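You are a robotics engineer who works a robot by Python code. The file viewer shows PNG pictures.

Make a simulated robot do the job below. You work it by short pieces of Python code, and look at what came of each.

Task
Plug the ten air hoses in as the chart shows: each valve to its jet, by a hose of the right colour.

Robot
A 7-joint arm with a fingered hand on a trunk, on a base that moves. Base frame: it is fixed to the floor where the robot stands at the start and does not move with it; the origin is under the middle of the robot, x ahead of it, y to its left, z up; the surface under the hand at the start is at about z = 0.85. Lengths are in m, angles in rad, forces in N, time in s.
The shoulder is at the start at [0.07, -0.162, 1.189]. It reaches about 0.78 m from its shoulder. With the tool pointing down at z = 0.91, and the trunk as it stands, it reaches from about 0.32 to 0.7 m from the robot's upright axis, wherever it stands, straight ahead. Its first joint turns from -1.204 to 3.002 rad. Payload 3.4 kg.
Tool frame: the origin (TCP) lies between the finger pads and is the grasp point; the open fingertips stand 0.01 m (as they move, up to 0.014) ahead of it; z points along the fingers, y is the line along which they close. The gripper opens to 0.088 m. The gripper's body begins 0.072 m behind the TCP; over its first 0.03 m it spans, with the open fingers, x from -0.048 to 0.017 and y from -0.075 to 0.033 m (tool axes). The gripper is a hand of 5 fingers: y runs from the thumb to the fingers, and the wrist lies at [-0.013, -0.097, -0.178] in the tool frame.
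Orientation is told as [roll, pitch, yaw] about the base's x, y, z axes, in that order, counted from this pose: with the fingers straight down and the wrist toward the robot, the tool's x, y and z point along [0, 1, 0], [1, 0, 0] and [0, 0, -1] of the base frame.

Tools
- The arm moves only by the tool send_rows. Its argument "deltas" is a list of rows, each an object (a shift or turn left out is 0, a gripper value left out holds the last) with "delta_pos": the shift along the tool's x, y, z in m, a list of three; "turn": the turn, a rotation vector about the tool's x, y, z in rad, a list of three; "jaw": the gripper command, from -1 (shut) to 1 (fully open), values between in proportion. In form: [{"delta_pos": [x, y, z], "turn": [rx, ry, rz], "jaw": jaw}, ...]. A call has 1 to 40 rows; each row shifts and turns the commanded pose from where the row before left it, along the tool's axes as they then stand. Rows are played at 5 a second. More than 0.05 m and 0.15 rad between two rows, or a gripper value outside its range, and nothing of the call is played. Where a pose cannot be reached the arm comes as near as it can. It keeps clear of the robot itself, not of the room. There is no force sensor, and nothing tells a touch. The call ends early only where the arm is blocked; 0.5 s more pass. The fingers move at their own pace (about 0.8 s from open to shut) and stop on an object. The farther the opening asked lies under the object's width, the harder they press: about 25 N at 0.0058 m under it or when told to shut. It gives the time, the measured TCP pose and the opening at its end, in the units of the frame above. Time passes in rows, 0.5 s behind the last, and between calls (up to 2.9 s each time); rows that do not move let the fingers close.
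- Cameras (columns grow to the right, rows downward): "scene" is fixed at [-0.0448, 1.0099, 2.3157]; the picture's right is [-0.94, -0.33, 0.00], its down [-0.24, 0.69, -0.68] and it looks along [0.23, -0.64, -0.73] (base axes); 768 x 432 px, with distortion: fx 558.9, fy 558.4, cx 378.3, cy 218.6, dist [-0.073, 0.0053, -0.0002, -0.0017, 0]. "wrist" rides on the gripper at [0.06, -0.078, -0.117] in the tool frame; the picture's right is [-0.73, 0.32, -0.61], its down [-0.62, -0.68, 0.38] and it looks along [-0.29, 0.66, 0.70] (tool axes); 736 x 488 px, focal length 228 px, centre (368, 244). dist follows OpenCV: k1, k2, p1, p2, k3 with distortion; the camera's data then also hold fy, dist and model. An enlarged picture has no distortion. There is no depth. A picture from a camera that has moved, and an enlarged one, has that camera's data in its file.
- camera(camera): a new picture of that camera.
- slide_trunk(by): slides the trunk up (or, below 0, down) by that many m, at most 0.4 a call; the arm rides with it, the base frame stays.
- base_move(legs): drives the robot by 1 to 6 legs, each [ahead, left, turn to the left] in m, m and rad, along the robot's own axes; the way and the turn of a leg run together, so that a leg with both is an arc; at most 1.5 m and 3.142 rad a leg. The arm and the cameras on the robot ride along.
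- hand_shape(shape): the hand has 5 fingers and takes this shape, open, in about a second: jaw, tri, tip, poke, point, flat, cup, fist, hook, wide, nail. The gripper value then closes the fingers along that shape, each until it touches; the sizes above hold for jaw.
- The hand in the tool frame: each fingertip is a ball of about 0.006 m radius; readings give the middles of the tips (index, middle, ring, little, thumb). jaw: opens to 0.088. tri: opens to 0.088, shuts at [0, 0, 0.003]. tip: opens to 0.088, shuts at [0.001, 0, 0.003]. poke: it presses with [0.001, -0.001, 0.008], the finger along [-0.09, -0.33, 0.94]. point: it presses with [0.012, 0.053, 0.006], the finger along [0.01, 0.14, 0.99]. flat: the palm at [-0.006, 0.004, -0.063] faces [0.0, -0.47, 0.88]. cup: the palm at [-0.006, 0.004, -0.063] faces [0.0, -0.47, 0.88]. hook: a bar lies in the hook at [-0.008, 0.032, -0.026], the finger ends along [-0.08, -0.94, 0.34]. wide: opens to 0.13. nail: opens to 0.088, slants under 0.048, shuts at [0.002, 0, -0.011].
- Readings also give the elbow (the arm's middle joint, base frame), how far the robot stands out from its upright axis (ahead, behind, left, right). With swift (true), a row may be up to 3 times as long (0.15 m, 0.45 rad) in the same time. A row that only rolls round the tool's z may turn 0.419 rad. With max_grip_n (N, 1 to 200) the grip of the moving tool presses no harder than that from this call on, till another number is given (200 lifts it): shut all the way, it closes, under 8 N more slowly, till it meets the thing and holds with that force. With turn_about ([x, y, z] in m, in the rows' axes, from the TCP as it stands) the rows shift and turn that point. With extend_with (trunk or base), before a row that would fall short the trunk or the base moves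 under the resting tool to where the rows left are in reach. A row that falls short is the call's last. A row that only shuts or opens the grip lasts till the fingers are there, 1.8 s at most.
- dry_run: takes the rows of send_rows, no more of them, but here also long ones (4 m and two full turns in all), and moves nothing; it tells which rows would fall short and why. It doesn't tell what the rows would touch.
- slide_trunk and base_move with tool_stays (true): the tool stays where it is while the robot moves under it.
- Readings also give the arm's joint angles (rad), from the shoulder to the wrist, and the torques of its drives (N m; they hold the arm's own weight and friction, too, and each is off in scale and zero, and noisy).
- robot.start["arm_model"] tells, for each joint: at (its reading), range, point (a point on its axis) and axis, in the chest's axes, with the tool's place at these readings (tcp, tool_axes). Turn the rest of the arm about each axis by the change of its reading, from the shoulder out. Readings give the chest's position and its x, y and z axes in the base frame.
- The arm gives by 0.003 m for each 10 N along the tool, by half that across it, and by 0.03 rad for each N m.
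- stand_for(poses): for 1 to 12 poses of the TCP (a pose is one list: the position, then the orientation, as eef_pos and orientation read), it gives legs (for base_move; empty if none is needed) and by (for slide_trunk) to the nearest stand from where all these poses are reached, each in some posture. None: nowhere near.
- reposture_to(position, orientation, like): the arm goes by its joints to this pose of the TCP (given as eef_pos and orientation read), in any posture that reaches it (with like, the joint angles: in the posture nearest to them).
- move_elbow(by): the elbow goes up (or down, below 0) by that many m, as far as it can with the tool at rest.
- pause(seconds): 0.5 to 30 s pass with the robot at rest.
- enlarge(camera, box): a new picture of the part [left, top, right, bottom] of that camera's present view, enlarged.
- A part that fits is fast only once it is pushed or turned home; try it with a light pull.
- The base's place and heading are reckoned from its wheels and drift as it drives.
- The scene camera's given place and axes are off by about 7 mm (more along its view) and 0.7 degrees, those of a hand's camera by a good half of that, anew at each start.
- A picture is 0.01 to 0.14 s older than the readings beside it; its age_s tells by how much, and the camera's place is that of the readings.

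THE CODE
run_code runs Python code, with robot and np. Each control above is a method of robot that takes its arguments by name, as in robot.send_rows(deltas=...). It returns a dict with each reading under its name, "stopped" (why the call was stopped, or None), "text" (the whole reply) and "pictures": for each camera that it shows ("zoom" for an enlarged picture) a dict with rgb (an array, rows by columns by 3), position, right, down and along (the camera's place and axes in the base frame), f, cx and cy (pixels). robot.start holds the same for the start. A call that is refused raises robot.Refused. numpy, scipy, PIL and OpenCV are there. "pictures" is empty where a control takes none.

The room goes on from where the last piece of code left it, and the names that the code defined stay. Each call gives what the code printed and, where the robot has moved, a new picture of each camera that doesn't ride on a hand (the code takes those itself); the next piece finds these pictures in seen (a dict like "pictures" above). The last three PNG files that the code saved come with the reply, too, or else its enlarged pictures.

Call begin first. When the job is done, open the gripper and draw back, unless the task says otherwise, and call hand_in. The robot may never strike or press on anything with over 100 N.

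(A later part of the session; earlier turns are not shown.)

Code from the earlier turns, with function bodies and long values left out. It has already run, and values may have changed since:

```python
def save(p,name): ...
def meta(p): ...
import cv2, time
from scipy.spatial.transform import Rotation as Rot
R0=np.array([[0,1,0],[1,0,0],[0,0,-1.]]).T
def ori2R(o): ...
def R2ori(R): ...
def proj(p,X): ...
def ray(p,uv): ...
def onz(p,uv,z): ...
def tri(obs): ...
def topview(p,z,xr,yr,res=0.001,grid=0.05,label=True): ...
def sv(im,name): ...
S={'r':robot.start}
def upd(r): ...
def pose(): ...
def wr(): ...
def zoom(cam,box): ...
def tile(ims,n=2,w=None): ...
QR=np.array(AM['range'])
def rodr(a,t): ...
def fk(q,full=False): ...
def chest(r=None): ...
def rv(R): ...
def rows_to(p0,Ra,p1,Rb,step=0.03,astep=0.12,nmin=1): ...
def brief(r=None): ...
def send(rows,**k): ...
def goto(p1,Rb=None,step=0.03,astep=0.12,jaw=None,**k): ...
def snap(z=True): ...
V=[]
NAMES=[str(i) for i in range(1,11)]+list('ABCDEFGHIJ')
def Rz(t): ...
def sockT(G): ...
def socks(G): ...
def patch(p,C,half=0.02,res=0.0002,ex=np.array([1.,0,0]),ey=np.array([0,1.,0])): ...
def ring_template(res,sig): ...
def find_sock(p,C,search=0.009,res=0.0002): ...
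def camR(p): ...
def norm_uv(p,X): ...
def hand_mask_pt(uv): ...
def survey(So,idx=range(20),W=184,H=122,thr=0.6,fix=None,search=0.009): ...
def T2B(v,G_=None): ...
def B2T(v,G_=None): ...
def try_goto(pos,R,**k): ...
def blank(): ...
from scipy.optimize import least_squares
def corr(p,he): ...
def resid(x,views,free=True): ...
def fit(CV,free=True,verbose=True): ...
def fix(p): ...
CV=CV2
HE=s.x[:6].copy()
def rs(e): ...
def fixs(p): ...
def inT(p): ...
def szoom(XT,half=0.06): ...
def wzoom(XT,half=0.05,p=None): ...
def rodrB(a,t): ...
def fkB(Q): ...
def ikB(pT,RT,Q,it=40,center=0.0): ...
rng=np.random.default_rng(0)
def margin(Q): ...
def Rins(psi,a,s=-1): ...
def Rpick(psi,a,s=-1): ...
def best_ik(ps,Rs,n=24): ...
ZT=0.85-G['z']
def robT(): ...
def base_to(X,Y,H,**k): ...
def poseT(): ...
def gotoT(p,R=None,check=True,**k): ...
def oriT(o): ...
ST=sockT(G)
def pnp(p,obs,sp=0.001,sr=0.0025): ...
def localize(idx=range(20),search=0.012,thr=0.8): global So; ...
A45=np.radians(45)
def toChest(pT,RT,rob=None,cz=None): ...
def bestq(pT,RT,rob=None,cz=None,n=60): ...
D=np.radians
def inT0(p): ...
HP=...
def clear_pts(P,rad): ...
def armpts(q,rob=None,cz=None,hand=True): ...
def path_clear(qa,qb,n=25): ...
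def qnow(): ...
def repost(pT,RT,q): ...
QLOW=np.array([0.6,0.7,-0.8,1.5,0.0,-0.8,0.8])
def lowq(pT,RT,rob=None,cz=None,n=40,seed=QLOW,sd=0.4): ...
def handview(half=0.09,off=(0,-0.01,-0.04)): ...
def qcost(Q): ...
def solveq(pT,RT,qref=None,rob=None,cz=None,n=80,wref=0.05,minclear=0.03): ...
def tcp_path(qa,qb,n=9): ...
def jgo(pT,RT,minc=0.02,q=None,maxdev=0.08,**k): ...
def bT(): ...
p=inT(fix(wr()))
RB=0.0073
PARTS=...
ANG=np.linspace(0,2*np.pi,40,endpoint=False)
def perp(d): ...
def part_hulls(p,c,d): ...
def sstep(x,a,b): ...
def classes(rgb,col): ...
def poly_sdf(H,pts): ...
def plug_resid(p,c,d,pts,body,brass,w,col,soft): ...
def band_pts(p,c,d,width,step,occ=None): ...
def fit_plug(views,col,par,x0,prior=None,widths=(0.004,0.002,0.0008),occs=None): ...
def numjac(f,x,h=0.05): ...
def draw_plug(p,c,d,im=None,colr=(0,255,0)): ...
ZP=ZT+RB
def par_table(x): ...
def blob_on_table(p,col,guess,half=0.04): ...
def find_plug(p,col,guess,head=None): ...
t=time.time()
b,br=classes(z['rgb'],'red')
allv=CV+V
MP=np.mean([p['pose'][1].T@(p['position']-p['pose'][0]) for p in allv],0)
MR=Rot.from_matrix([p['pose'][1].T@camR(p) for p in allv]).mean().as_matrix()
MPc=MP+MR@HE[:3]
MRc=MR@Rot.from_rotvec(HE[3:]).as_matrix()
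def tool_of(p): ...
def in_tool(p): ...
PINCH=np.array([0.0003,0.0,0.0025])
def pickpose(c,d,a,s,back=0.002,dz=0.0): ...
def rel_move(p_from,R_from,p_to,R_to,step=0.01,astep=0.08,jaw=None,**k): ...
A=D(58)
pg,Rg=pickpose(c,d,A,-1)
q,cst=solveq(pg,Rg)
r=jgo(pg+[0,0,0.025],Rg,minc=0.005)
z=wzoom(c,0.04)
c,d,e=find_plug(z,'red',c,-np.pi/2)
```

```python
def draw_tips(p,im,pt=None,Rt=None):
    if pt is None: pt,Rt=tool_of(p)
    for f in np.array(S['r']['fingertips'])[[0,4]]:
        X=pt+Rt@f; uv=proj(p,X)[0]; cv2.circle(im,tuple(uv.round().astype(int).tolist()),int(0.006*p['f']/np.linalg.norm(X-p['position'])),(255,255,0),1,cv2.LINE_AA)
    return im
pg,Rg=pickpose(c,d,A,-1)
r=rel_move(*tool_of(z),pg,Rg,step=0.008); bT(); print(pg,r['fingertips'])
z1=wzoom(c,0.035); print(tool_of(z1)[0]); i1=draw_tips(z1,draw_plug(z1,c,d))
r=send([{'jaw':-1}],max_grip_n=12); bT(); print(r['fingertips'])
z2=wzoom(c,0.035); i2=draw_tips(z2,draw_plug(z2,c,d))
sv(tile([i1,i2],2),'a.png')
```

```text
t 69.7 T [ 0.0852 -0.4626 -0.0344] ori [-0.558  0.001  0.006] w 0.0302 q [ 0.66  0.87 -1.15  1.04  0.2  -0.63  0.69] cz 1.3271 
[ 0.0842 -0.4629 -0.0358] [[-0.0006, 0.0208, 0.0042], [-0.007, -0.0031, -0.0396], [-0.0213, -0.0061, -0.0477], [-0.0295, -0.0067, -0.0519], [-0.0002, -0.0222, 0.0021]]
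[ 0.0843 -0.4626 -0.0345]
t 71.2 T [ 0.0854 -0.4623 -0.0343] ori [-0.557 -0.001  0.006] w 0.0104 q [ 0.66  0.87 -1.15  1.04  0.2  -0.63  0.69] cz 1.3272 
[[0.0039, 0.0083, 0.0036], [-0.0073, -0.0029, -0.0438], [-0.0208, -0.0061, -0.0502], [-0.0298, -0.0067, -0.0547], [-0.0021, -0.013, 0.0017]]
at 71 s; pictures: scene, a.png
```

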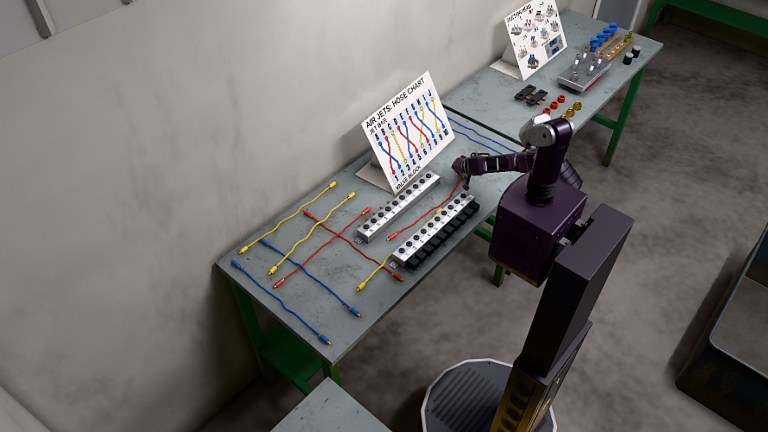

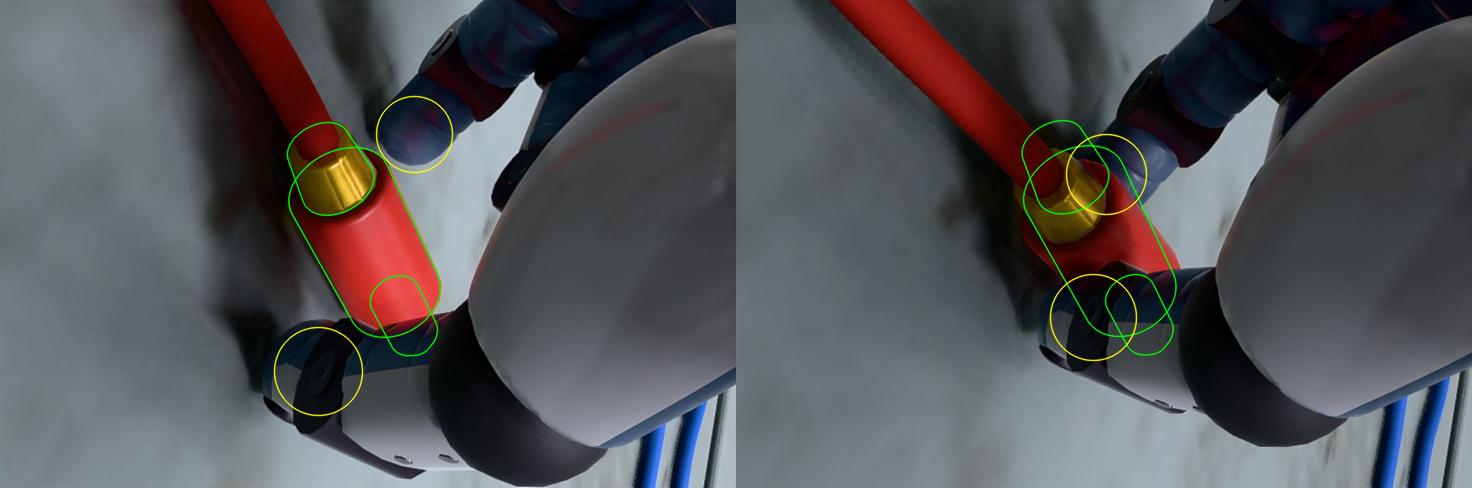

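```python
pt,Rt=poseT(); r=gotoT(pt+[0,0,0.05],step=0.008); bT(); print(r['fingertips'])
def hz(): return inT(fix(zoom('wrist',[290,240,413,321])))
z1=hz(); h1=handview(0.07)
r=gotoT([0.08,-0.42,0.06],Rins(D(-10),A,-1),astep=0.08); bT(); print(r['fingertips'])
z2=hz(); h2=handview(0.06,(0,0,0))
sv(tile([z1['rgb'],h1['rgb'],z2['rgb'],h2['rgb']],2),'a.png')
```

```text
t 73.2 T [ 0.0842 -0.4624  0.0153] ori [-0.557  0.001  0.006] w 0.0101 q [ 0.7   0.99 -1.14  1.26  0.29 -0.76  0.64] cz 1.3264 
[[0.0029, 0.0086, 0.0031], [-0.0066, -0.0012, -0.049], [-0.0213, -0.0041, -0.0551], [-0.0308, -0.0038, -0.0584], [0.0017, -0.0135, 0.0023]]
NO: would fall short: row 13, 14 (row 13: the arm is stretched; short by 0.004 m and 0.105 rad; the last pose is in reach with the trunk moved by -0.05 m; with extend_with the robot looks for a place from which the rows are in reach)
fingertips at the last pose, as now bent (base frame): [[0.204, -0.552, 0.957], [0.168, -0.588, 0.976], [0.159, -0.597, 0.967], [0.155, -0.604, 0.961], [0.185, -0.541, 0.
t 73.2 T [ 0.0842 -0.4624  0.0153] ori [-0.557  0.001  0.006] w 0.0101 q [ 0.7   0.99 -1.14  1.26  0.29 -0.76  0.64] cz 1.3264 
Traceback (most recent call last):
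  File "code30", line 5, in <module>
    r=gotoT([0.08,-0.42,0.06],Rins(D(-10),A,-1),astep=0.08); bT(); print(r['fingertips'])
                                                                         ~^^^^^^^^^^^^^^
TypeError: 'NoneType' object is not subscriptable
at 73 s; pictures: scene, 179_zoom.png, 180_zoom.png
```

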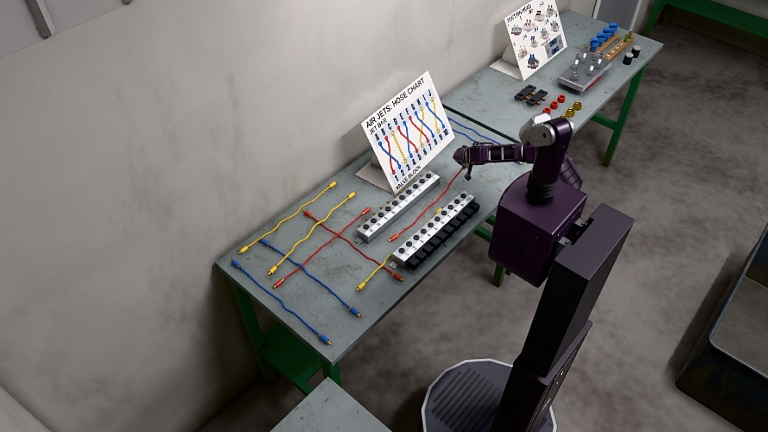

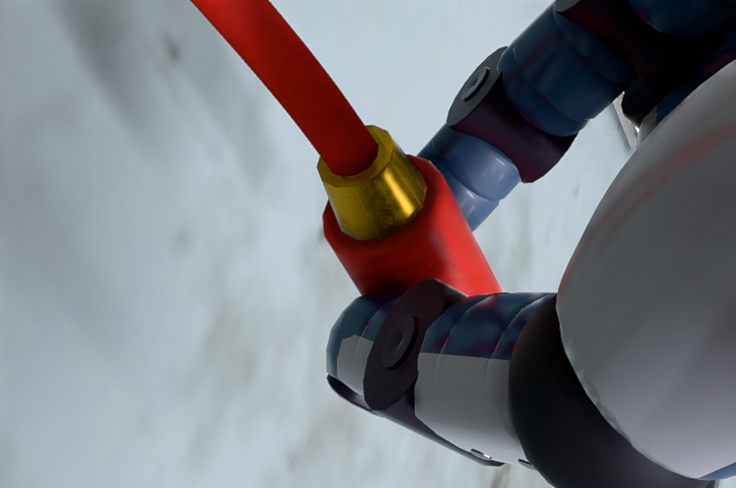

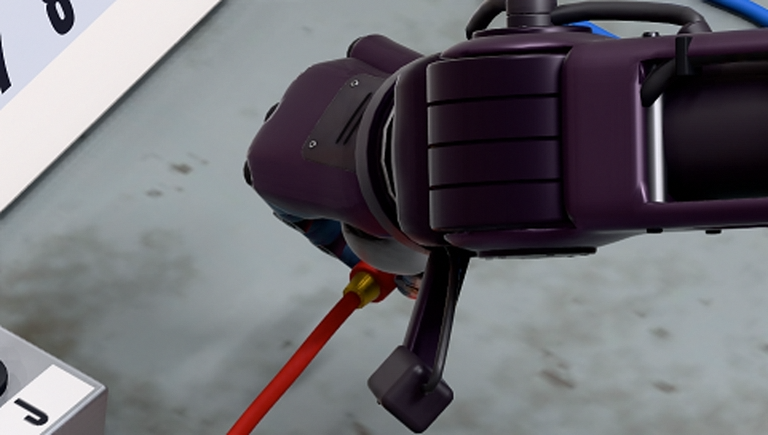

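```python
r=jgo([0.08,-0.36,0.08],Rz(D(-10))@R0); bT(); print(r['fingertips'])
r=jgo([0.08,-0.25,0.07],Rins(D(-20),A,-1)); bT(); print(r['fingertips'])
z2=hz(); h2=handview(0.05,(0,0,0)); h3=szoom([0.08,-0.15,0.03],0.17)
sv(tile([z2['rgb'],h2['rgb'],wr()['rgb'],h3['rgb']],2),'a.png')
```

```text
jgo q [ 0.97  1.16 -1.36  1.58  0.79 -0.75  0.93] margin 0.66 dev 0.010 clear ('table', 0.053)
t 74.5 T [ 0.08   -0.3598  0.0802] ori [-0.002  0.    -0.173] w 0.0102 q [ 0.94  1.15 -1.32  1.59  0.78 -0.77  0.92] cz 1.3269 
[[0.0029, 0.0086, 0.0031], [-0.0066, -0.0012, -0.049], [-0.0213, -0.0041, -0.0551], [-0.0308, -0.0038, -0.0584], [0.0038, -0.0126, 0.0023]]
jgo q [ 0.69  1.11 -1.35  1.46  0.84  0.18  1.55] margin 1.06 dev 0.020 clear ('jet', 0.06)
t 76.5 T [ 0.0796 -0.2495  0.0703] ori [ 1.012  0.003 -0.348] w 0.0108 q [ 0.68  1.11 -1.33  1.47  0.84  0.16  1.55] cz 1.3248 
[[0.0029, 0.0086, 0.0031], [-0.0066, -0.0012, -0.049], [-0.0213, -0.0041, -0.0551], [-0.0308, -0.0038, -0.0584], [0.0027, -0.013, 0.0015]]
at 78 s; pictures: scene, a.png
```

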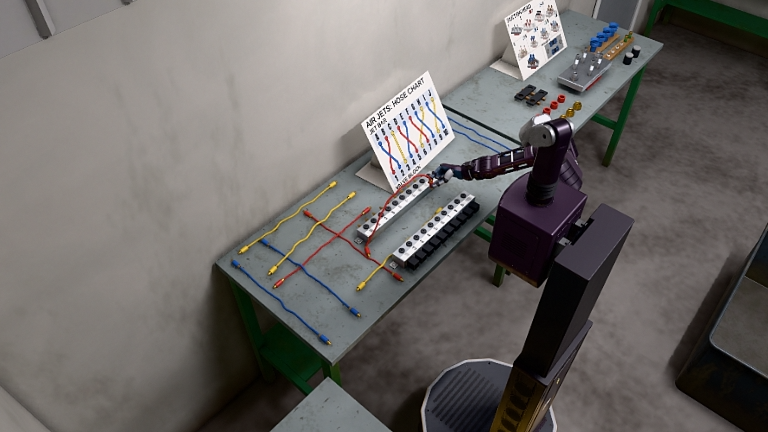

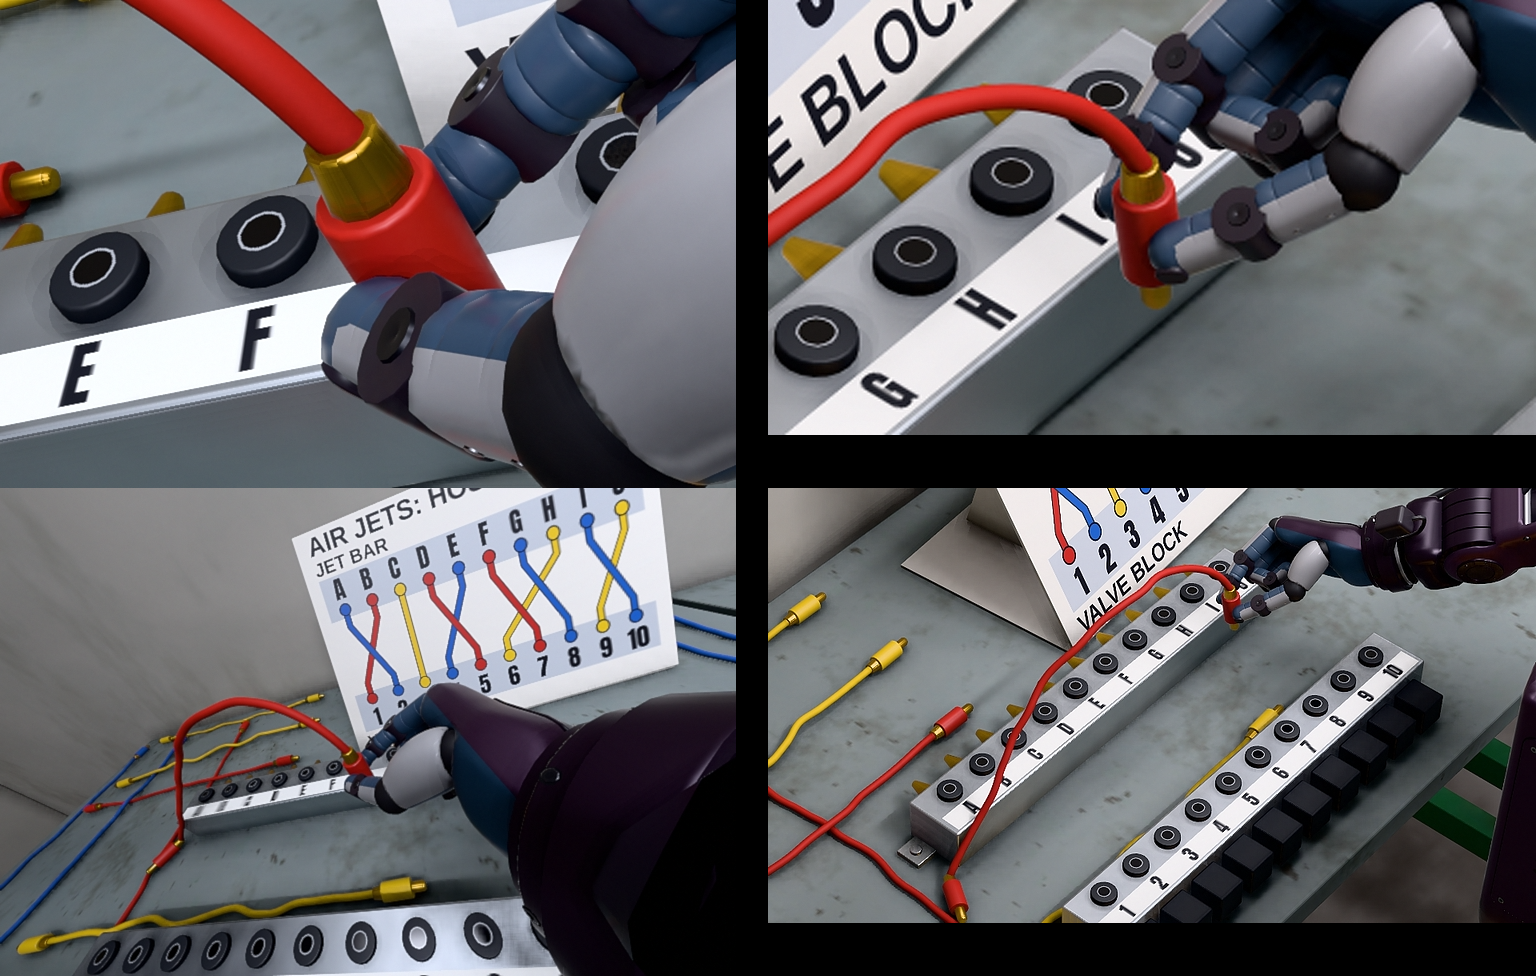

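```python
def finger_occ(p,c,pt,Rt,tips=None,infl=0.0015):
    tips=np.array(S['r']['fingertips']) if tips is None else tips
    m=np.zeros(p['rgb'].shape[:2],np.uint8); dc=np.linalg.norm(c-p['position'])
    chains=[[(tips[4],0.0063),(tips[4]+[0,-0.0075,-0.012],0.0085),(tips[4]+[0,-0.009,-0.022],0.007),(tips[4]+[0,-0.011,-0.04],0.010)],
            [(tips[0],0.006),(tips[0]+[0,0.007,-0.011],0.0075),(tips[0]+[0,0.017,-0.03],0.008)]]
    for ch in chains:
        front=np.linalg.norm(pt+Rt@ch[0][0]-p['position'])<dc+0.002
        for (a,ra),(b,rb) in zip(ch[:-1],ch[1:]):
            for t in np.linspace(0,1,6):
                X=pt+Rt@(np.array(a)*(1-t)+np.array(b)*t); dist=np.linalg.norm(X-p['position'])
                if front or dist<dc-0.012:
                    uv=proj(p,X)[0]; zz=(X-p['position'])@p['along']
                    cv2.circle(m,tuple(uv.round().astype(int).tolist()),int((ra*(1-t)+rb*t+infl)*p['f']/zz),1,-1)
    return m
def par5(c0,d0):
    u,v=perp(d0)
    def par(x):
        d=d0+0.05*(x[3]*u+x[4]*v); return c0+x[:3]*1e-3,d/np.linalg.norm(d)
    return par
def fit_hand(views,col,c0,d0,pt,Rt,widths=(0.004,0.002,0.001,0.0006)):
    par=par5(c0,d0); occs=[finger_occ(p,c0,pt,Rt) for p in views]
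    tips=np.array(S['r']['fingertips']); mid=pt+Rt@(tips[0]+tips[4])/2
    def prior(x):
        c,d=par(x); o=mid-c; o=o-(o@d)*d; return np.r_[o/0.003*0.5,x[3:]*0.02]
    x,e=fit_plug(views,col,par,np.zeros(5),prior,widths,occs); c,d=par(x)
    ims=[]
    for p,o in zip(views,occs):
        im=draw_plug(p,c,d); cs,_=cv2.findContours(o,cv2.RETR_LIST,cv2.CHAIN_APPROX_NONE); cv2.drawContours(im,cs,-1,(255,0,255),1); ims.append(im)
    return c,d,e,ims
def apply_e(p,e):
    o=dict(p); Rc=Rot.from_rotvec(e[3:]).as_matrix()@camR(p); o.update(position=p['position']+e[:3],right=Rc[:,0],down=Rc[:,1],along=Rc[:,2]); return o
def dtool(a,s): return np.array([s*np.sin(a),0,np.cos(a)])
pt,Rt=tool_of(z2); h2=szoom(pt,0.035)
c0=pt+Rt@(PINCH+0.002*dtool(A,-1)); d0=Rt@dtool(A,-1)
for vs in ([z2],[h2],[z2,h2]):
    t=time.time(); c,d,e,ims=fit_hand(vs,'red',c0,d0,pt,Rt); print(c,d,round(e,3),'in tool',Rt.T@(c-pt),Rt.T@d,time.time()-t)
sv(tile(ims,2),'a.png')
```

```text
[ 0.0799 -0.2474  0.0687] [-0.2275 -0.1772 -0.9575] 0.241 in tool [ 0.0012 -0.0013  0.0037] [-0.9417 -0.1522  0.3   ] 0.8905243873596191
[ 0.0782 -0.2475  0.0703] [-0.0969 -0.1195 -0.9881] 0.219 in tool [ 0.0022 -0.0029  0.0022] [-0.9151 -0.0493  0.4002] 0.49578070640563965
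[ 0.0785 -0.2478  0.0704] [-0.115  -0.1087 -0.9874] 0.259 in tool [ 0.0022 -0.0025  0.0021] [-0.9124 -0.07    0.4032] 1.5792088508605957
at 78 s; pictures: a.png
```

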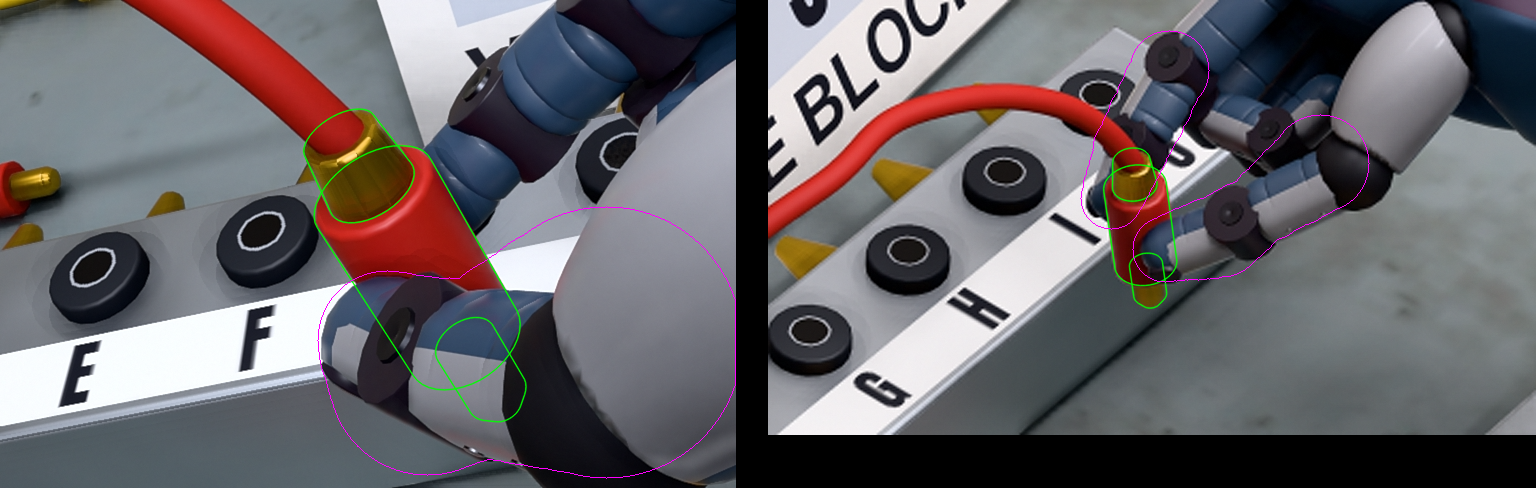

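```python
H={'c':Rt.T@(c-pt),'d':Rt.T@d,'col':'red','s':-1}
def align(a,b):
    v=np.cross(a,b); s_=np.linalg.norm(v)
    return np.eye(3) if s_<1e-9 else Rot.from_rotvec(v/s_*np.arctan2(s_,a@b)).as_matrix()
DOWN=np.array([0,0,-1.])
def inspose(k,psi,h,H_=None):
    "tool pose with the plug upright, its body's lower face h over socket k's top"
    H_=H_ or H; d=H_['d']; a=np.arctan2(abs(d[0]),d[2]); R=Rins(psi,a,H_['s']); R=align(R@d,DOWN)@R
    return ST[k]+[0,0,h+0.013]-R@H_['c'],R
K={n:i for i,n in enumerate(NAMES)}
for psi in (-30,-45,-60,-75,-90):
    p_,R_=inspose(K['B'],D(psi),0.0)
    for rob,cz in ((None,None),([-0.42,0.05,D(-25)],1.30),([-0.40,0.1,D(-40)],1.30)):
        q,cst=solveq(p_,R_,rob=rob,cz=cz)
        print(psi,rob,None if q is None else (q.round(2),round(margin(q),2),{k:round(v,3) for k,v in clear_pts(*armpts(q,rob,cz)).items() if v<0.05}))
h2=szoom(pt+Rt@np.array([-0.02,0,-0.03]),0.05); im=h2['rgb'].copy()
for h in HP[4:8]:
    X=pt+Rt@h[:3]; cv2.circle(im,tuple(proj(h2,X)[0].round().astype(int).tolist()),int(h[3]*h2['f']/np.linalg.norm(X-h2['position'])),(0,255,0),1)
sv(im,'a.png')
```

```text
-30 None None
-30 [-0.42, 0.05, np.float64(-0.4363323129985824)] None
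-30 [-0.4, 0.1, np.float64(-0.6981317007977318)] None
-45 None None
-45 [-0.42, 0.05, np.float64(-0.4363323129985824)] None
-45 [-0.4, 0.1, np.float64(-0.6981317007977318)] None
-60 None None
-60 [-0.42, 0.05, np.float64(-0.4363323129985824)] None
-60 [-0.4, 0.1, np.float64(-0.6981317007977318)] None
-75 None None
-75 [-0.42, 0.05, np.float64(-0.4363323129985824)] None
-75 [-0.4, 0.1, np.float64(-0.6981317007977318)] None
-90 None None
-90 [-0.42, 0.05, np.float64(-0.4363323129985824)] None
-90 [-0.4, 0.1, np.float64(-0.6981317007977318)] None
at 78 s; pictures: a.png
```

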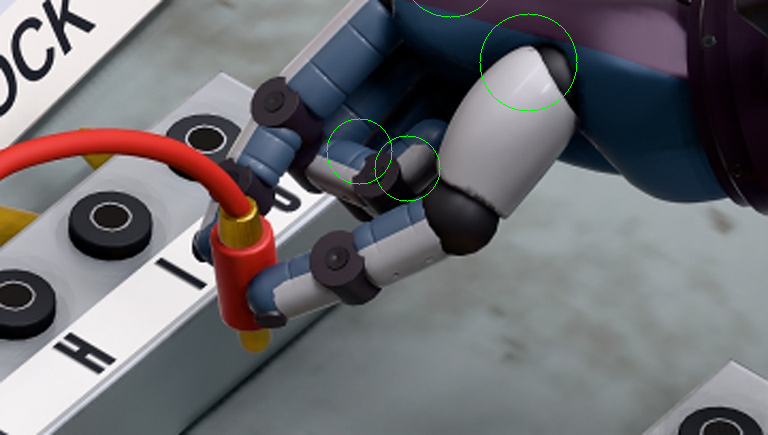

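```python
def measure(col=None,scene=True,widths=(0.004,0.002,0.001,0.0006),e=None):
    col=col or H['col']; z=hz()
    if e is not None: z=apply_e(z,e)
    pt,Rt=tool_of(z); vs=[z]+([szoom(pt,0.035)] if scene else [])
    c,d,err,ims=fit_hand(vs,col,pt+Rt@H['c'],Rt@H['d'],pt,Rt,widths)
    H['c']=Rt.T@(c-pt); H['d']=Rt.T@d; H['ims']=ims; H['tool']=(pt,Rt); H['cw']=c; H['dw']=d
    tips=np.array(S['r']['fingertips'])
    print('plug c',c.round(4),'d',d.round(3),'err %.2f'%err,'| tool c',(H['c']*1000).round(1),'d',H['d'].round(3),'a %.1f'%np.degrees(np.arctan2(abs(H['d'][0]),H['d'][2])),'w',S['r']['grip_width'],'tips',(tips[[0,4]]*1000).round(1).tolist())
    return c,d
out=[]
r=send([{'jaw':-1},{},{},{}],max_grip_n=25); measure(); out+=H['ims']
for a_ in (20,45,58):
    r=jgo([0.08,-0.25,0.08],Rins(D(-20),D(a_),-1)); measure()
out+=H['ims']
sv(tile(out,2,600),'a.png')
```

```text
plug c [ 0.0789 -0.2484  0.0693] d [-0.212 -0.108 -0.971] err 0.27 | tool c [ 1.2 -2.1  2.3] d [-0.916 -0.161  0.368] a 68.1 w 0.0077 tips [[0.5, 9.2, 2.9], [2.9, -11.4, 1.8]]
jgo q [ 0.93  1.1  -1.39  1.77  0.58 -0.74  1.54] margin 0.68 dev 0.018 clear ('jet', 0.065)
plug c [ 0.0804 -0.2527  0.074 ] d [-0.045 -0.771 -0.635] err 0.43 | tool c [-3.4  0.7  4.6] d [-0.912  0.221  0.345] a 69.3 w 0.0069 tips [[0.5, 9.2, 2.9], [-3.0, -11.0, 0.3]]
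jgo q [ 0.62  1.13 -1.14  1.62  0.77 -0.2   1.46] margin 0.90 dev 0.009 clear ('jet', 0.076)
plug c [ 0.0779 -0.2489  0.0813] d [-0.189 -0.517 -0.835] err 0.40 | tool c [ 0.5 -1.7 -0.3] d [-0.979 -0.     0.202] a 78.4 w 0.0069 tips [[0.5, 9.2, 2.9], [2.8, -10.8, 1.9]]
jgo q [ 0.67  1.12 -1.3   1.48  0.74  0.14  1.64] margin 1.03 dev 0.002 clear ('jet', 0.077)
plug c [ 0.0753 -0.2513  0.0815] d [ 0.561 -0.045 -0.826] err 0.48 | tool c [-0.7 -4.5 -2.8] d [-0.622  0.542  0.564] a 47.8 w 0.0 tips [[6.8, -19.6, -8.2], [-3.3, 10.4, -4.5]]
at 86 s; pictures: scene, a.png
```

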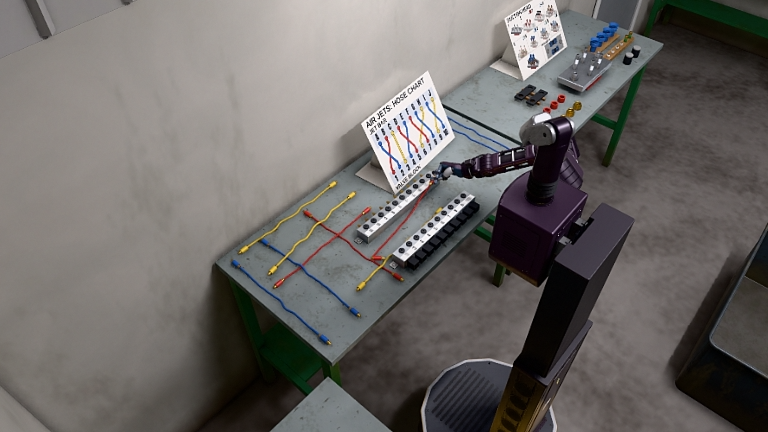

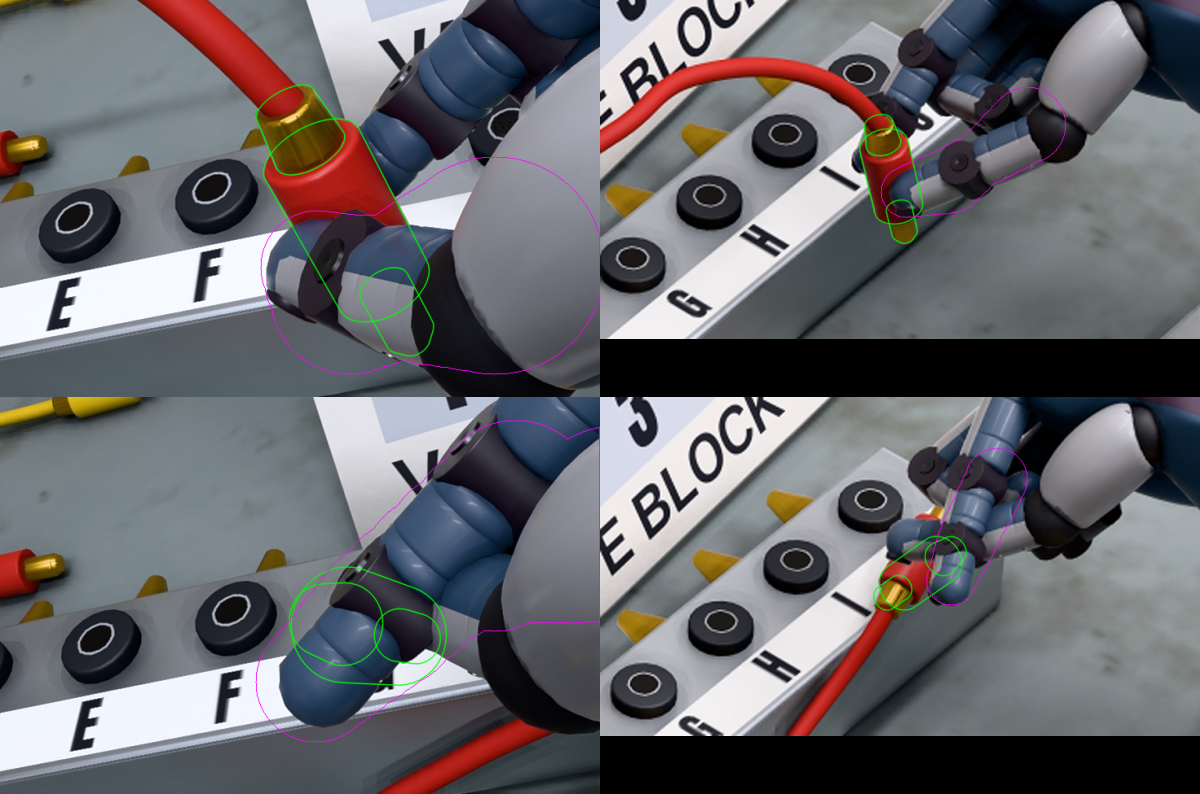

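```python
r=send([{'jaw':-0.2}],max_grip_n=8); print(r['fingertips'])
r=jgo([0.06,-0.36,0.14],Rz(D(-10))@R0); bT()
r=upd(robot.hand_shape(shape='tri')); print(r['fingertips'])
h3=szoom([0.08,-0.15,0.0],0.15); sv(tile([wr()['rgb'],h3['rgb']],2),'a.png')
```

```text
[[0.001, 0.0229, 0.004], [-0.008, -0.0029, -0.0407], [-0.0205, -0.0055, -0.0465], [-0.0309, -0.0067, -0.0529], [-0.0005, -0.0244, 0.0035]]
jgo q [ 1.19  1.29 -1.51  1.77  0.87 -0.84  0.95] margin 0.58 dev 0.023 clear ('jet', 0.079)
t 88.3 T [ 0.0594 -0.3601  0.1404] ori [ 0.001  0.002 -0.176] w 0.0328 q [ 1.17  1.29 -1.47  1.78  0.87 -0.86  0.94] cz 1.3267 
[[0.0062, 0.0483, 0.0026], [-0.007, 0.0459, 0.0037], [-0.0205, -0.0061, -0.0461], [-0.0316, -0.0074, -0.0524], [-0.0001, -0.0483, 0.0012]]
at 90 s; pictures: scene, a.png
```

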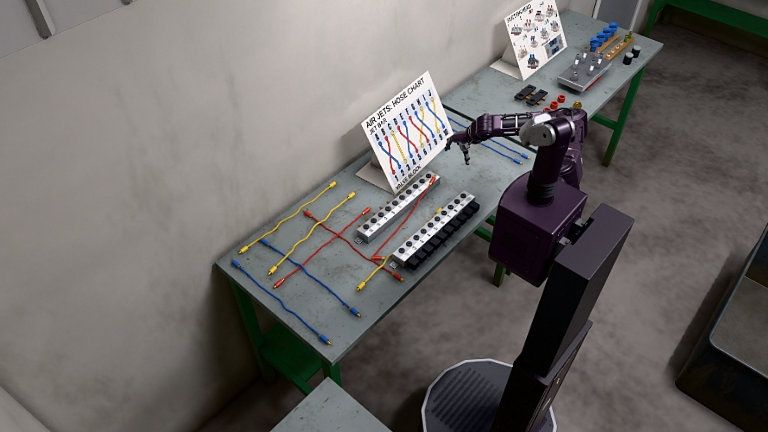

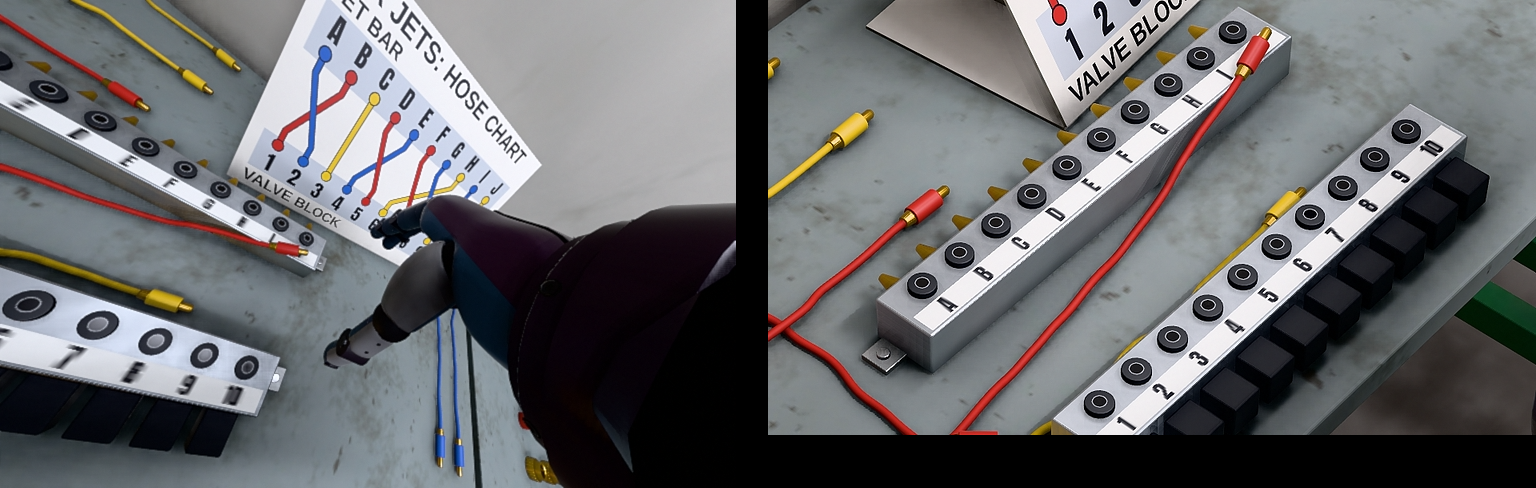

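```python
r=send([{'jaw':-0.25}])
r=jgo([0.04,0.06,0.07],Rpick(D(10),D(70),1),maxdev=0.12); bT()
z=wzoom([0.05,0.1,ZP],0.05); h=szoom([0.05,0.1,ZP],0.06)
sv(tile([wr()['rgb'],z['rgb'],h['rgb'],topview(z,ZP,(0.0,0.1),(0.03,0.18),0.00025,0.02)],2),'a.png')
```

```text
jgo q [ 1.12  0.45 -1.68  1.74  0.48 -0.89  1.6 ] margin 0.52 dev 0.042 clear ('valve', 0.067)
t 95.4 T [0.0399 0.0605 0.0707] ori [ 0.351 -0.002  0.176] w 0.0316 q [ 1.12  0.44 -1.68  1.74  0.47 -0.89  1.61] cz 1.3288
at 95 s; pictures: scene, a.png
```

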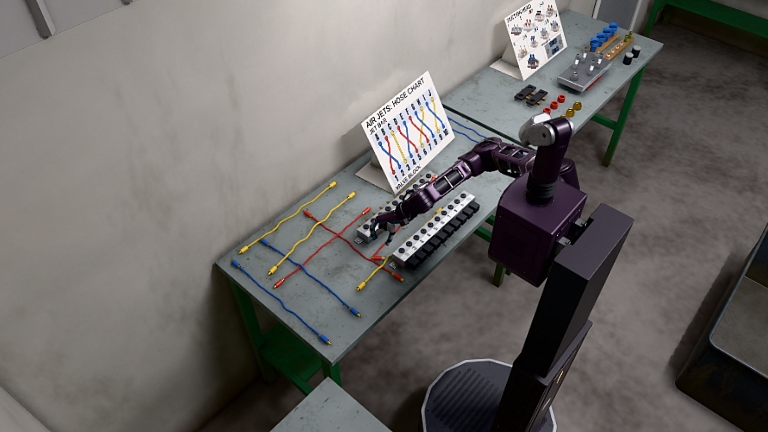

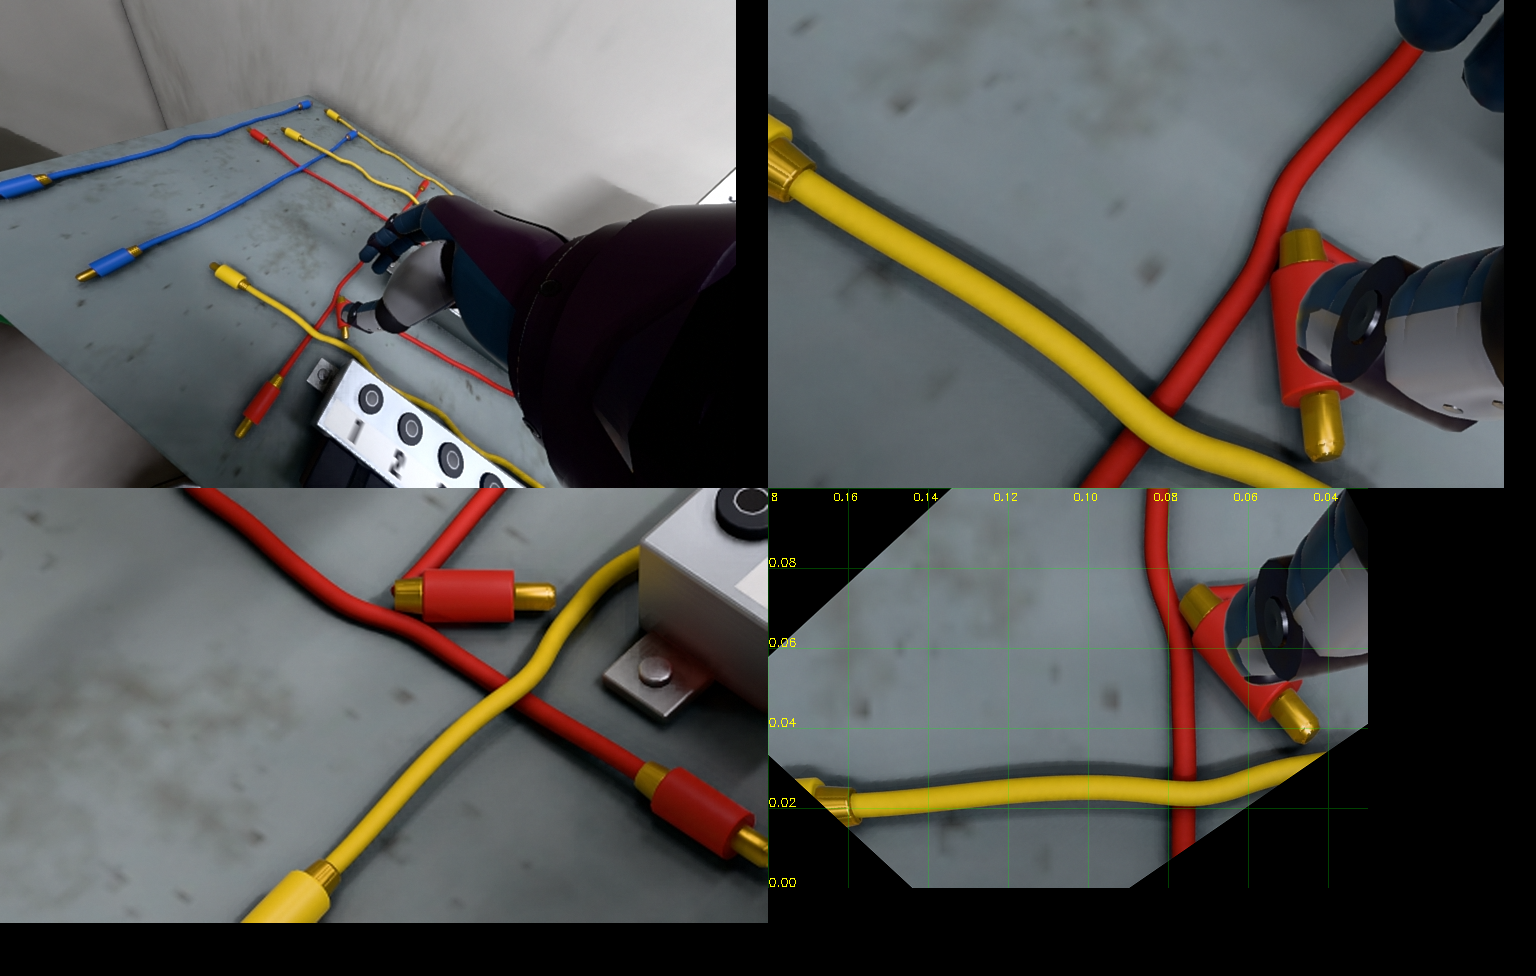

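```python
def stand_costs(poses,cands,n=8):
    ps=[];Rs=[]
    for c_ in cands:
        for p_,R_ in poses:
            a,b=toChest(p_,R_,c_[:3],c_[3]); ps.append(a);Rs.append(b)
    ps=np.array(ps);Rs=np.array(Rs);m=len(ps)
    Q=np.clip(QLOW+rng.normal(0,0.6,(m*n,7)),QR[:,0],QR[:,1])
    Q,err,P=ikB(np.repeat(ps,n,0),np.repeat(Rs,n,0),Q,it=24)
    ok=(err<1.5e-3)&(Q[:,0]>-0.6)&(Q[:,1]<2.0)&((P[:,3,1]<-0.17)|(P[:,3,0]>0.24))&(P[:,3,2]>np.repeat(ps,n,0)[:,2]+0.17)
    c=np.where(ok,qcost(Q)+2*np.exp(-(Q[:,3]-0.3)/0.2),20).reshape(m,n).min(1).reshape(len(cands),len(poses))
    return c
def choose_stand(poses,Xs=(-0.5,-0.43,-0.36),Ys=None,Hs=(0,),Zs=(1.25,1.32,1.39),show=4):
    Ym=np.mean([p[0][1] for p in poses]); Ys=Ys if Ys is not None else np.unique(np.clip(np.round(Ym+np.array([-0.15,0,0.12,0.25,0.38]),2),-0.7,0.14))
    r=robT(); cz=chest()[0][2]
    cands=[np.r_[r,cz]]+[np.r_[r,z] for z in Zs]+[np.array([x,y,D(h),z]) for x in Xs for y in Ys for h in Hs for z in Zs]
    c=stand_costs(poses,cands); tot=c.sum(1); print('here',c[0].round(2),[ (z,c[1+i].round(2).tolist()) for i,z in enumerate(Zs)])
    for i in np.argsort(tot)[:show]: print(cands[i].round(2),c[i].round(2))
    return cands[int(tot.argmin())]
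A=D(70)
H={'c':PINCH+0.002*dtool(A,1),'d':dtool(A,1),'col':'blue','s':1}
pk=pickpose(np.array([-0.035,0.387,ZP]),np.array([-1.,0,0]),A,1)
t=time.time(); choose_stand([pk,(pk[0]+[0,0,0.1],pk[1])]); print(time.time()-t)
choose_stand([inspose(K['A'],D(113),0),inspose(K['2'],D(90),0),inspose(K['A'],D(113),0.15)])
choose_stand([pk,inspose(K['A'],D(113),0),inspose(K['2'],D(90),0),inspose(K['A'],D(113),0.15)],Hs=(0,20,-20))
```

```text
here [20. 20.] [(1.25, [20.0, 20.0]), (1.32, [20.0, 20.0]), (1.39, [20.0, 20.0])]
[-0.36  0.14  0.    1.25] [1.14 1.06]
[-0.36  0.14  0.    1.32] [1.73 1.05]
[-0.43  0.14  0.    1.25] [2.85 1.64]
[-0.36  0.14  0.    1.39] [20.    1.36]
0.0949549674987793
here [0.43 0.17 0.15] [(1.25, [0.14, 0.87, 20.0]), (1.32, [0.36, 0.23, 0.33]), (1.39, [20.0, 0.19, 0.14])]
[-0.43 -0.01  0.    1.32] [0.24 0.22 0.23]
[-0.36  0.14  0.    1.32] [0.17 0.39 0.17]
[-0.45 -0.    0.01  1.33] [0.43 0.17 0.15]
[-0.36  0.11  0.    1.39] [0.39 0.3  0.12]
here [20.    0.43  0.17  0.17] [(1.25, [20.0, 0.16, 0.76, 0.31]), (1.32, [20.0, 0.35, 0.18, 0.22]), (1.39, [20.0, 20.0, 0.18, 0.14])]
[-0.43  0.14  0.35  1.32] [0.64 0.27 0.44 0.16]
[-0.43  0.14  0.35  1.25] [0.47 0.17 0.77 0.19]
[-0.36  0.09  0.35  1.32] [0.6  0.18 0.64 0.39]
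[-0.36  0.14  0.35  1.32] [0.36 0.22 0.78 0.46]
at 95 s; pictures: none, as the robot has not moved
```

```python
r=jgo([0.06,-0.22,0.16],oriT([-0.1,0.2,-0.1]),maxdev=0.12)
base_to(-0.43,0.12,0.35); bT()
p=localize()
r=jgo([0.0,0.25,0.10],Rpick(D(50),A,1),maxdev=0.15)
r=jgo(pk[0]+[0,0,0.04],pk[1],maxdev=0.1); bT()
z=wzoom([-0.035,0.387,ZP],0.04); c,d,e=find_plug(z,'blue',[-0.035,0.387],np.pi); print(c,d,e)
b,br=classes(z['rgb'],'blue')
sv(tile([draw_plug(z,c,d),(np.dstack([b,br,0*b])*255).astype(np.uint8)],2),'a.png')
```

```text
jgo q [ 1.71  0.9  -2.05  1.85  1.07 -1.08  1.2 ] margin 0.34 dev 0.029 clear ('valve', 0.071)
base [-0.4322  0.1229  0.3556] None
t 99.2 T [0.1228 0.0954 0.1596] ori [-0.098  0.204  0.254] w 0.0317 q [ 1.6   0.91 -1.93  1.84  1.02 -1.12  1.18] cz 1.3415 
localized n=10 res 0.01 shift [1.9 6.1 0.4] turn [-0.6  1.3 -5.6]
jgo q [ 1.1   0.79 -1.62  1.91  0.86 -0.63  0.94] margin 0.60 dev 0.016 clear ('table', 0.137)
jgo q [ 0.96  0.12 -1.49  0.92  1.78 -0.79 -0.64] margin 0.52 dev 0.029 clear ('table', 0.041)
t 102.8 T [-0.0322  0.3875  0.0041] ori [0.35  0.002 1.57 ] w 0.0317 q [ 0.94  0.11 -1.44  0.92  1.73 -0.82 -0.63] cz 1.3422 
[-0.033   0.3899 -0.0381] [-0.9968 -0.0798  0.    ] 0.6168727084590289
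at 103 s; pictures: scene, a.png
```

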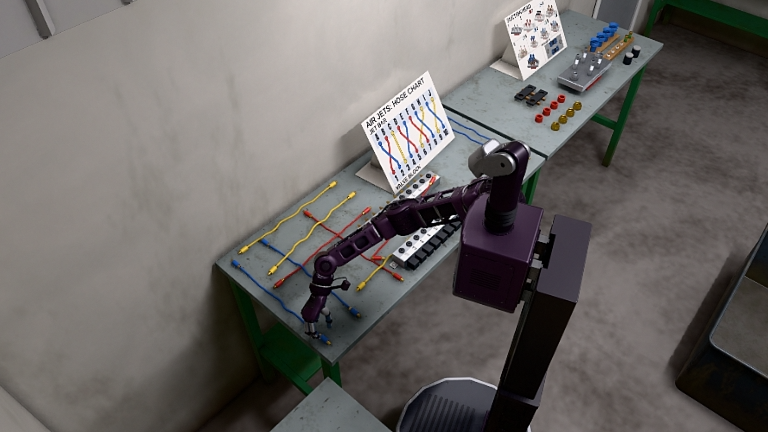

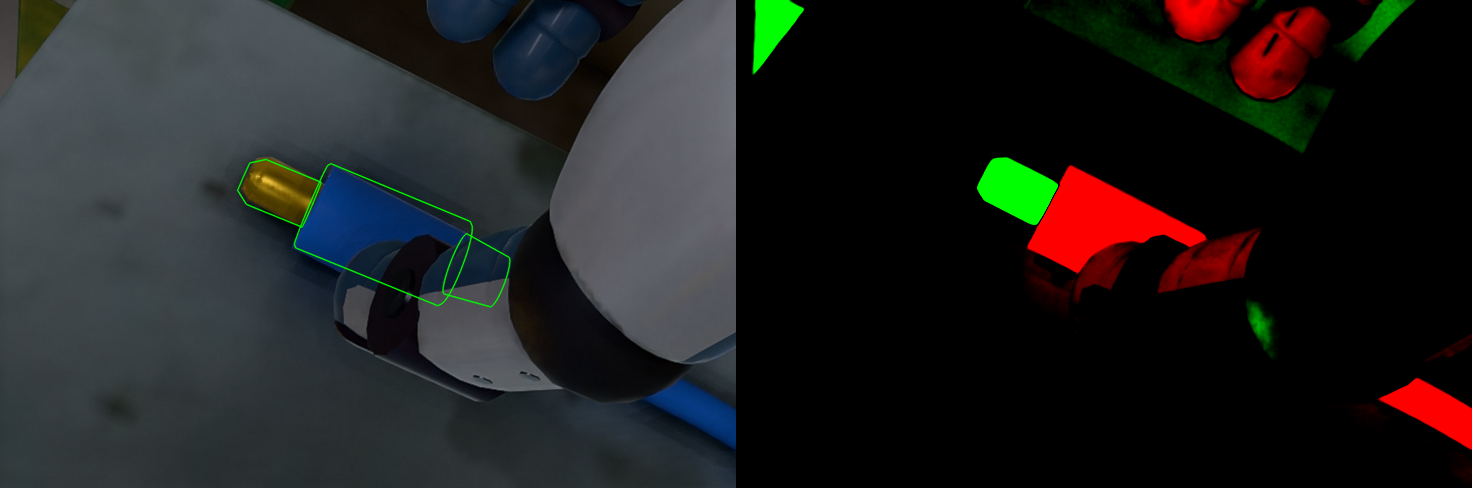

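```python
im=z['rgb'].astype(int)
for nm,(u,v) in dict(plug=(380,215),plug2=(320,235),plug3=(400,200),f1=(525,70),f2=(460,20),f3=(390,265),f4=(470,260),hose=(700,410)).items(): print(nm,im[v,u])
def classes(rgb,col):
    f=cv2.GaussianBlur(rgb.astype(np.float32),(0,0),0.8); R,Gc,B=f[...,0],f[...,1],f[...,2]; mx=f.max(2)+8
    warm=sstep((np.minimum(R,Gc*1.25)-B)/mx,0.22,0.48)*sstep(mx,28,48)*sstep(Gc/(R+1),0.42,0.55)*(1-sstep(Gc/(R+1),1.05,1.2))
    if col=='red': body=sstep((R-np.maximum(Gc,B))/mx,0.15,0.45)*sstep(mx,30,55)*(1-sstep(Gc/(R+1),0.52,0.62)*sstep((Gc-B)/mx,0.08,0.2))
    elif col=='blue': body=sstep((B-R)/mx,0.35,0.6)*sstep((B-Gc)/mx,0.29,0.37)*sstep(mx,40,65)
    else: body=warm
    return body,warm
def find_plug(p,col,guess,head=None,occ=True,blob=True):
    xy=blob_on_table(p,col,guess) if blob else guess; best=None
    oc=[finger_occ(p,np.array([guess[0],guess[1],ZP]),*tool_of(p))] if occ else None
    for h in ([head-0.3,head+0.3] if head is not None else np.arange(8)*np.pi/4):
        x,e=fit_plug([p],col,par_table,[xy[0]*1e3,xy[1]*1e3,h/0.05],widths=(0.005,0.0025),occs=oc)
        if best is None or e<best[1]: best=(x,e)
    x,e=fit_plug([p],col,par_table,best[0],widths=(0.002,0.0008),occs=oc); c,d=par_table(x)
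    return c,d,e
pt,Rt=poseT(); r=gotoT(pt+Rt@np.array([-0.008,-0.012,0])+[0,0,-0.012]); bT()
z=wzoom([-0.035,0.387,ZP],0.04); c,d,e=find_plug(z,'blue',[-0.035,0.387],np.pi); print(c,d,e)
b,br=classes(z['rgb'],'blue')
sv(tile([draw_plug(z,c,d),(np.dstack([b,br,0*b])*255).astype(np.uint8)],2),'a.png')
```

```text
plug [  1  43 102]
plug2 [  9  55 123]
plug3 [33 50 87]
f1 [18 36 56]
f2 [21 43 67]
f3 [11  9 15]
f4 [20 38 54]
hose [  7  58 130]
t 103.7 T [-0.0238  0.3753 -0.0108] ori [ 0.348 -0.001  1.568] w 0.0317 q [ 0.92  0.14 -1.42  0.9   1.74 -0.83 -0.68] cz 1.3332 
[-0.0327  0.3889 -0.0381] [-1.      0.0091  0.    ] 0.2228549835247817
at 104 s; pictures: scene, a.png
```

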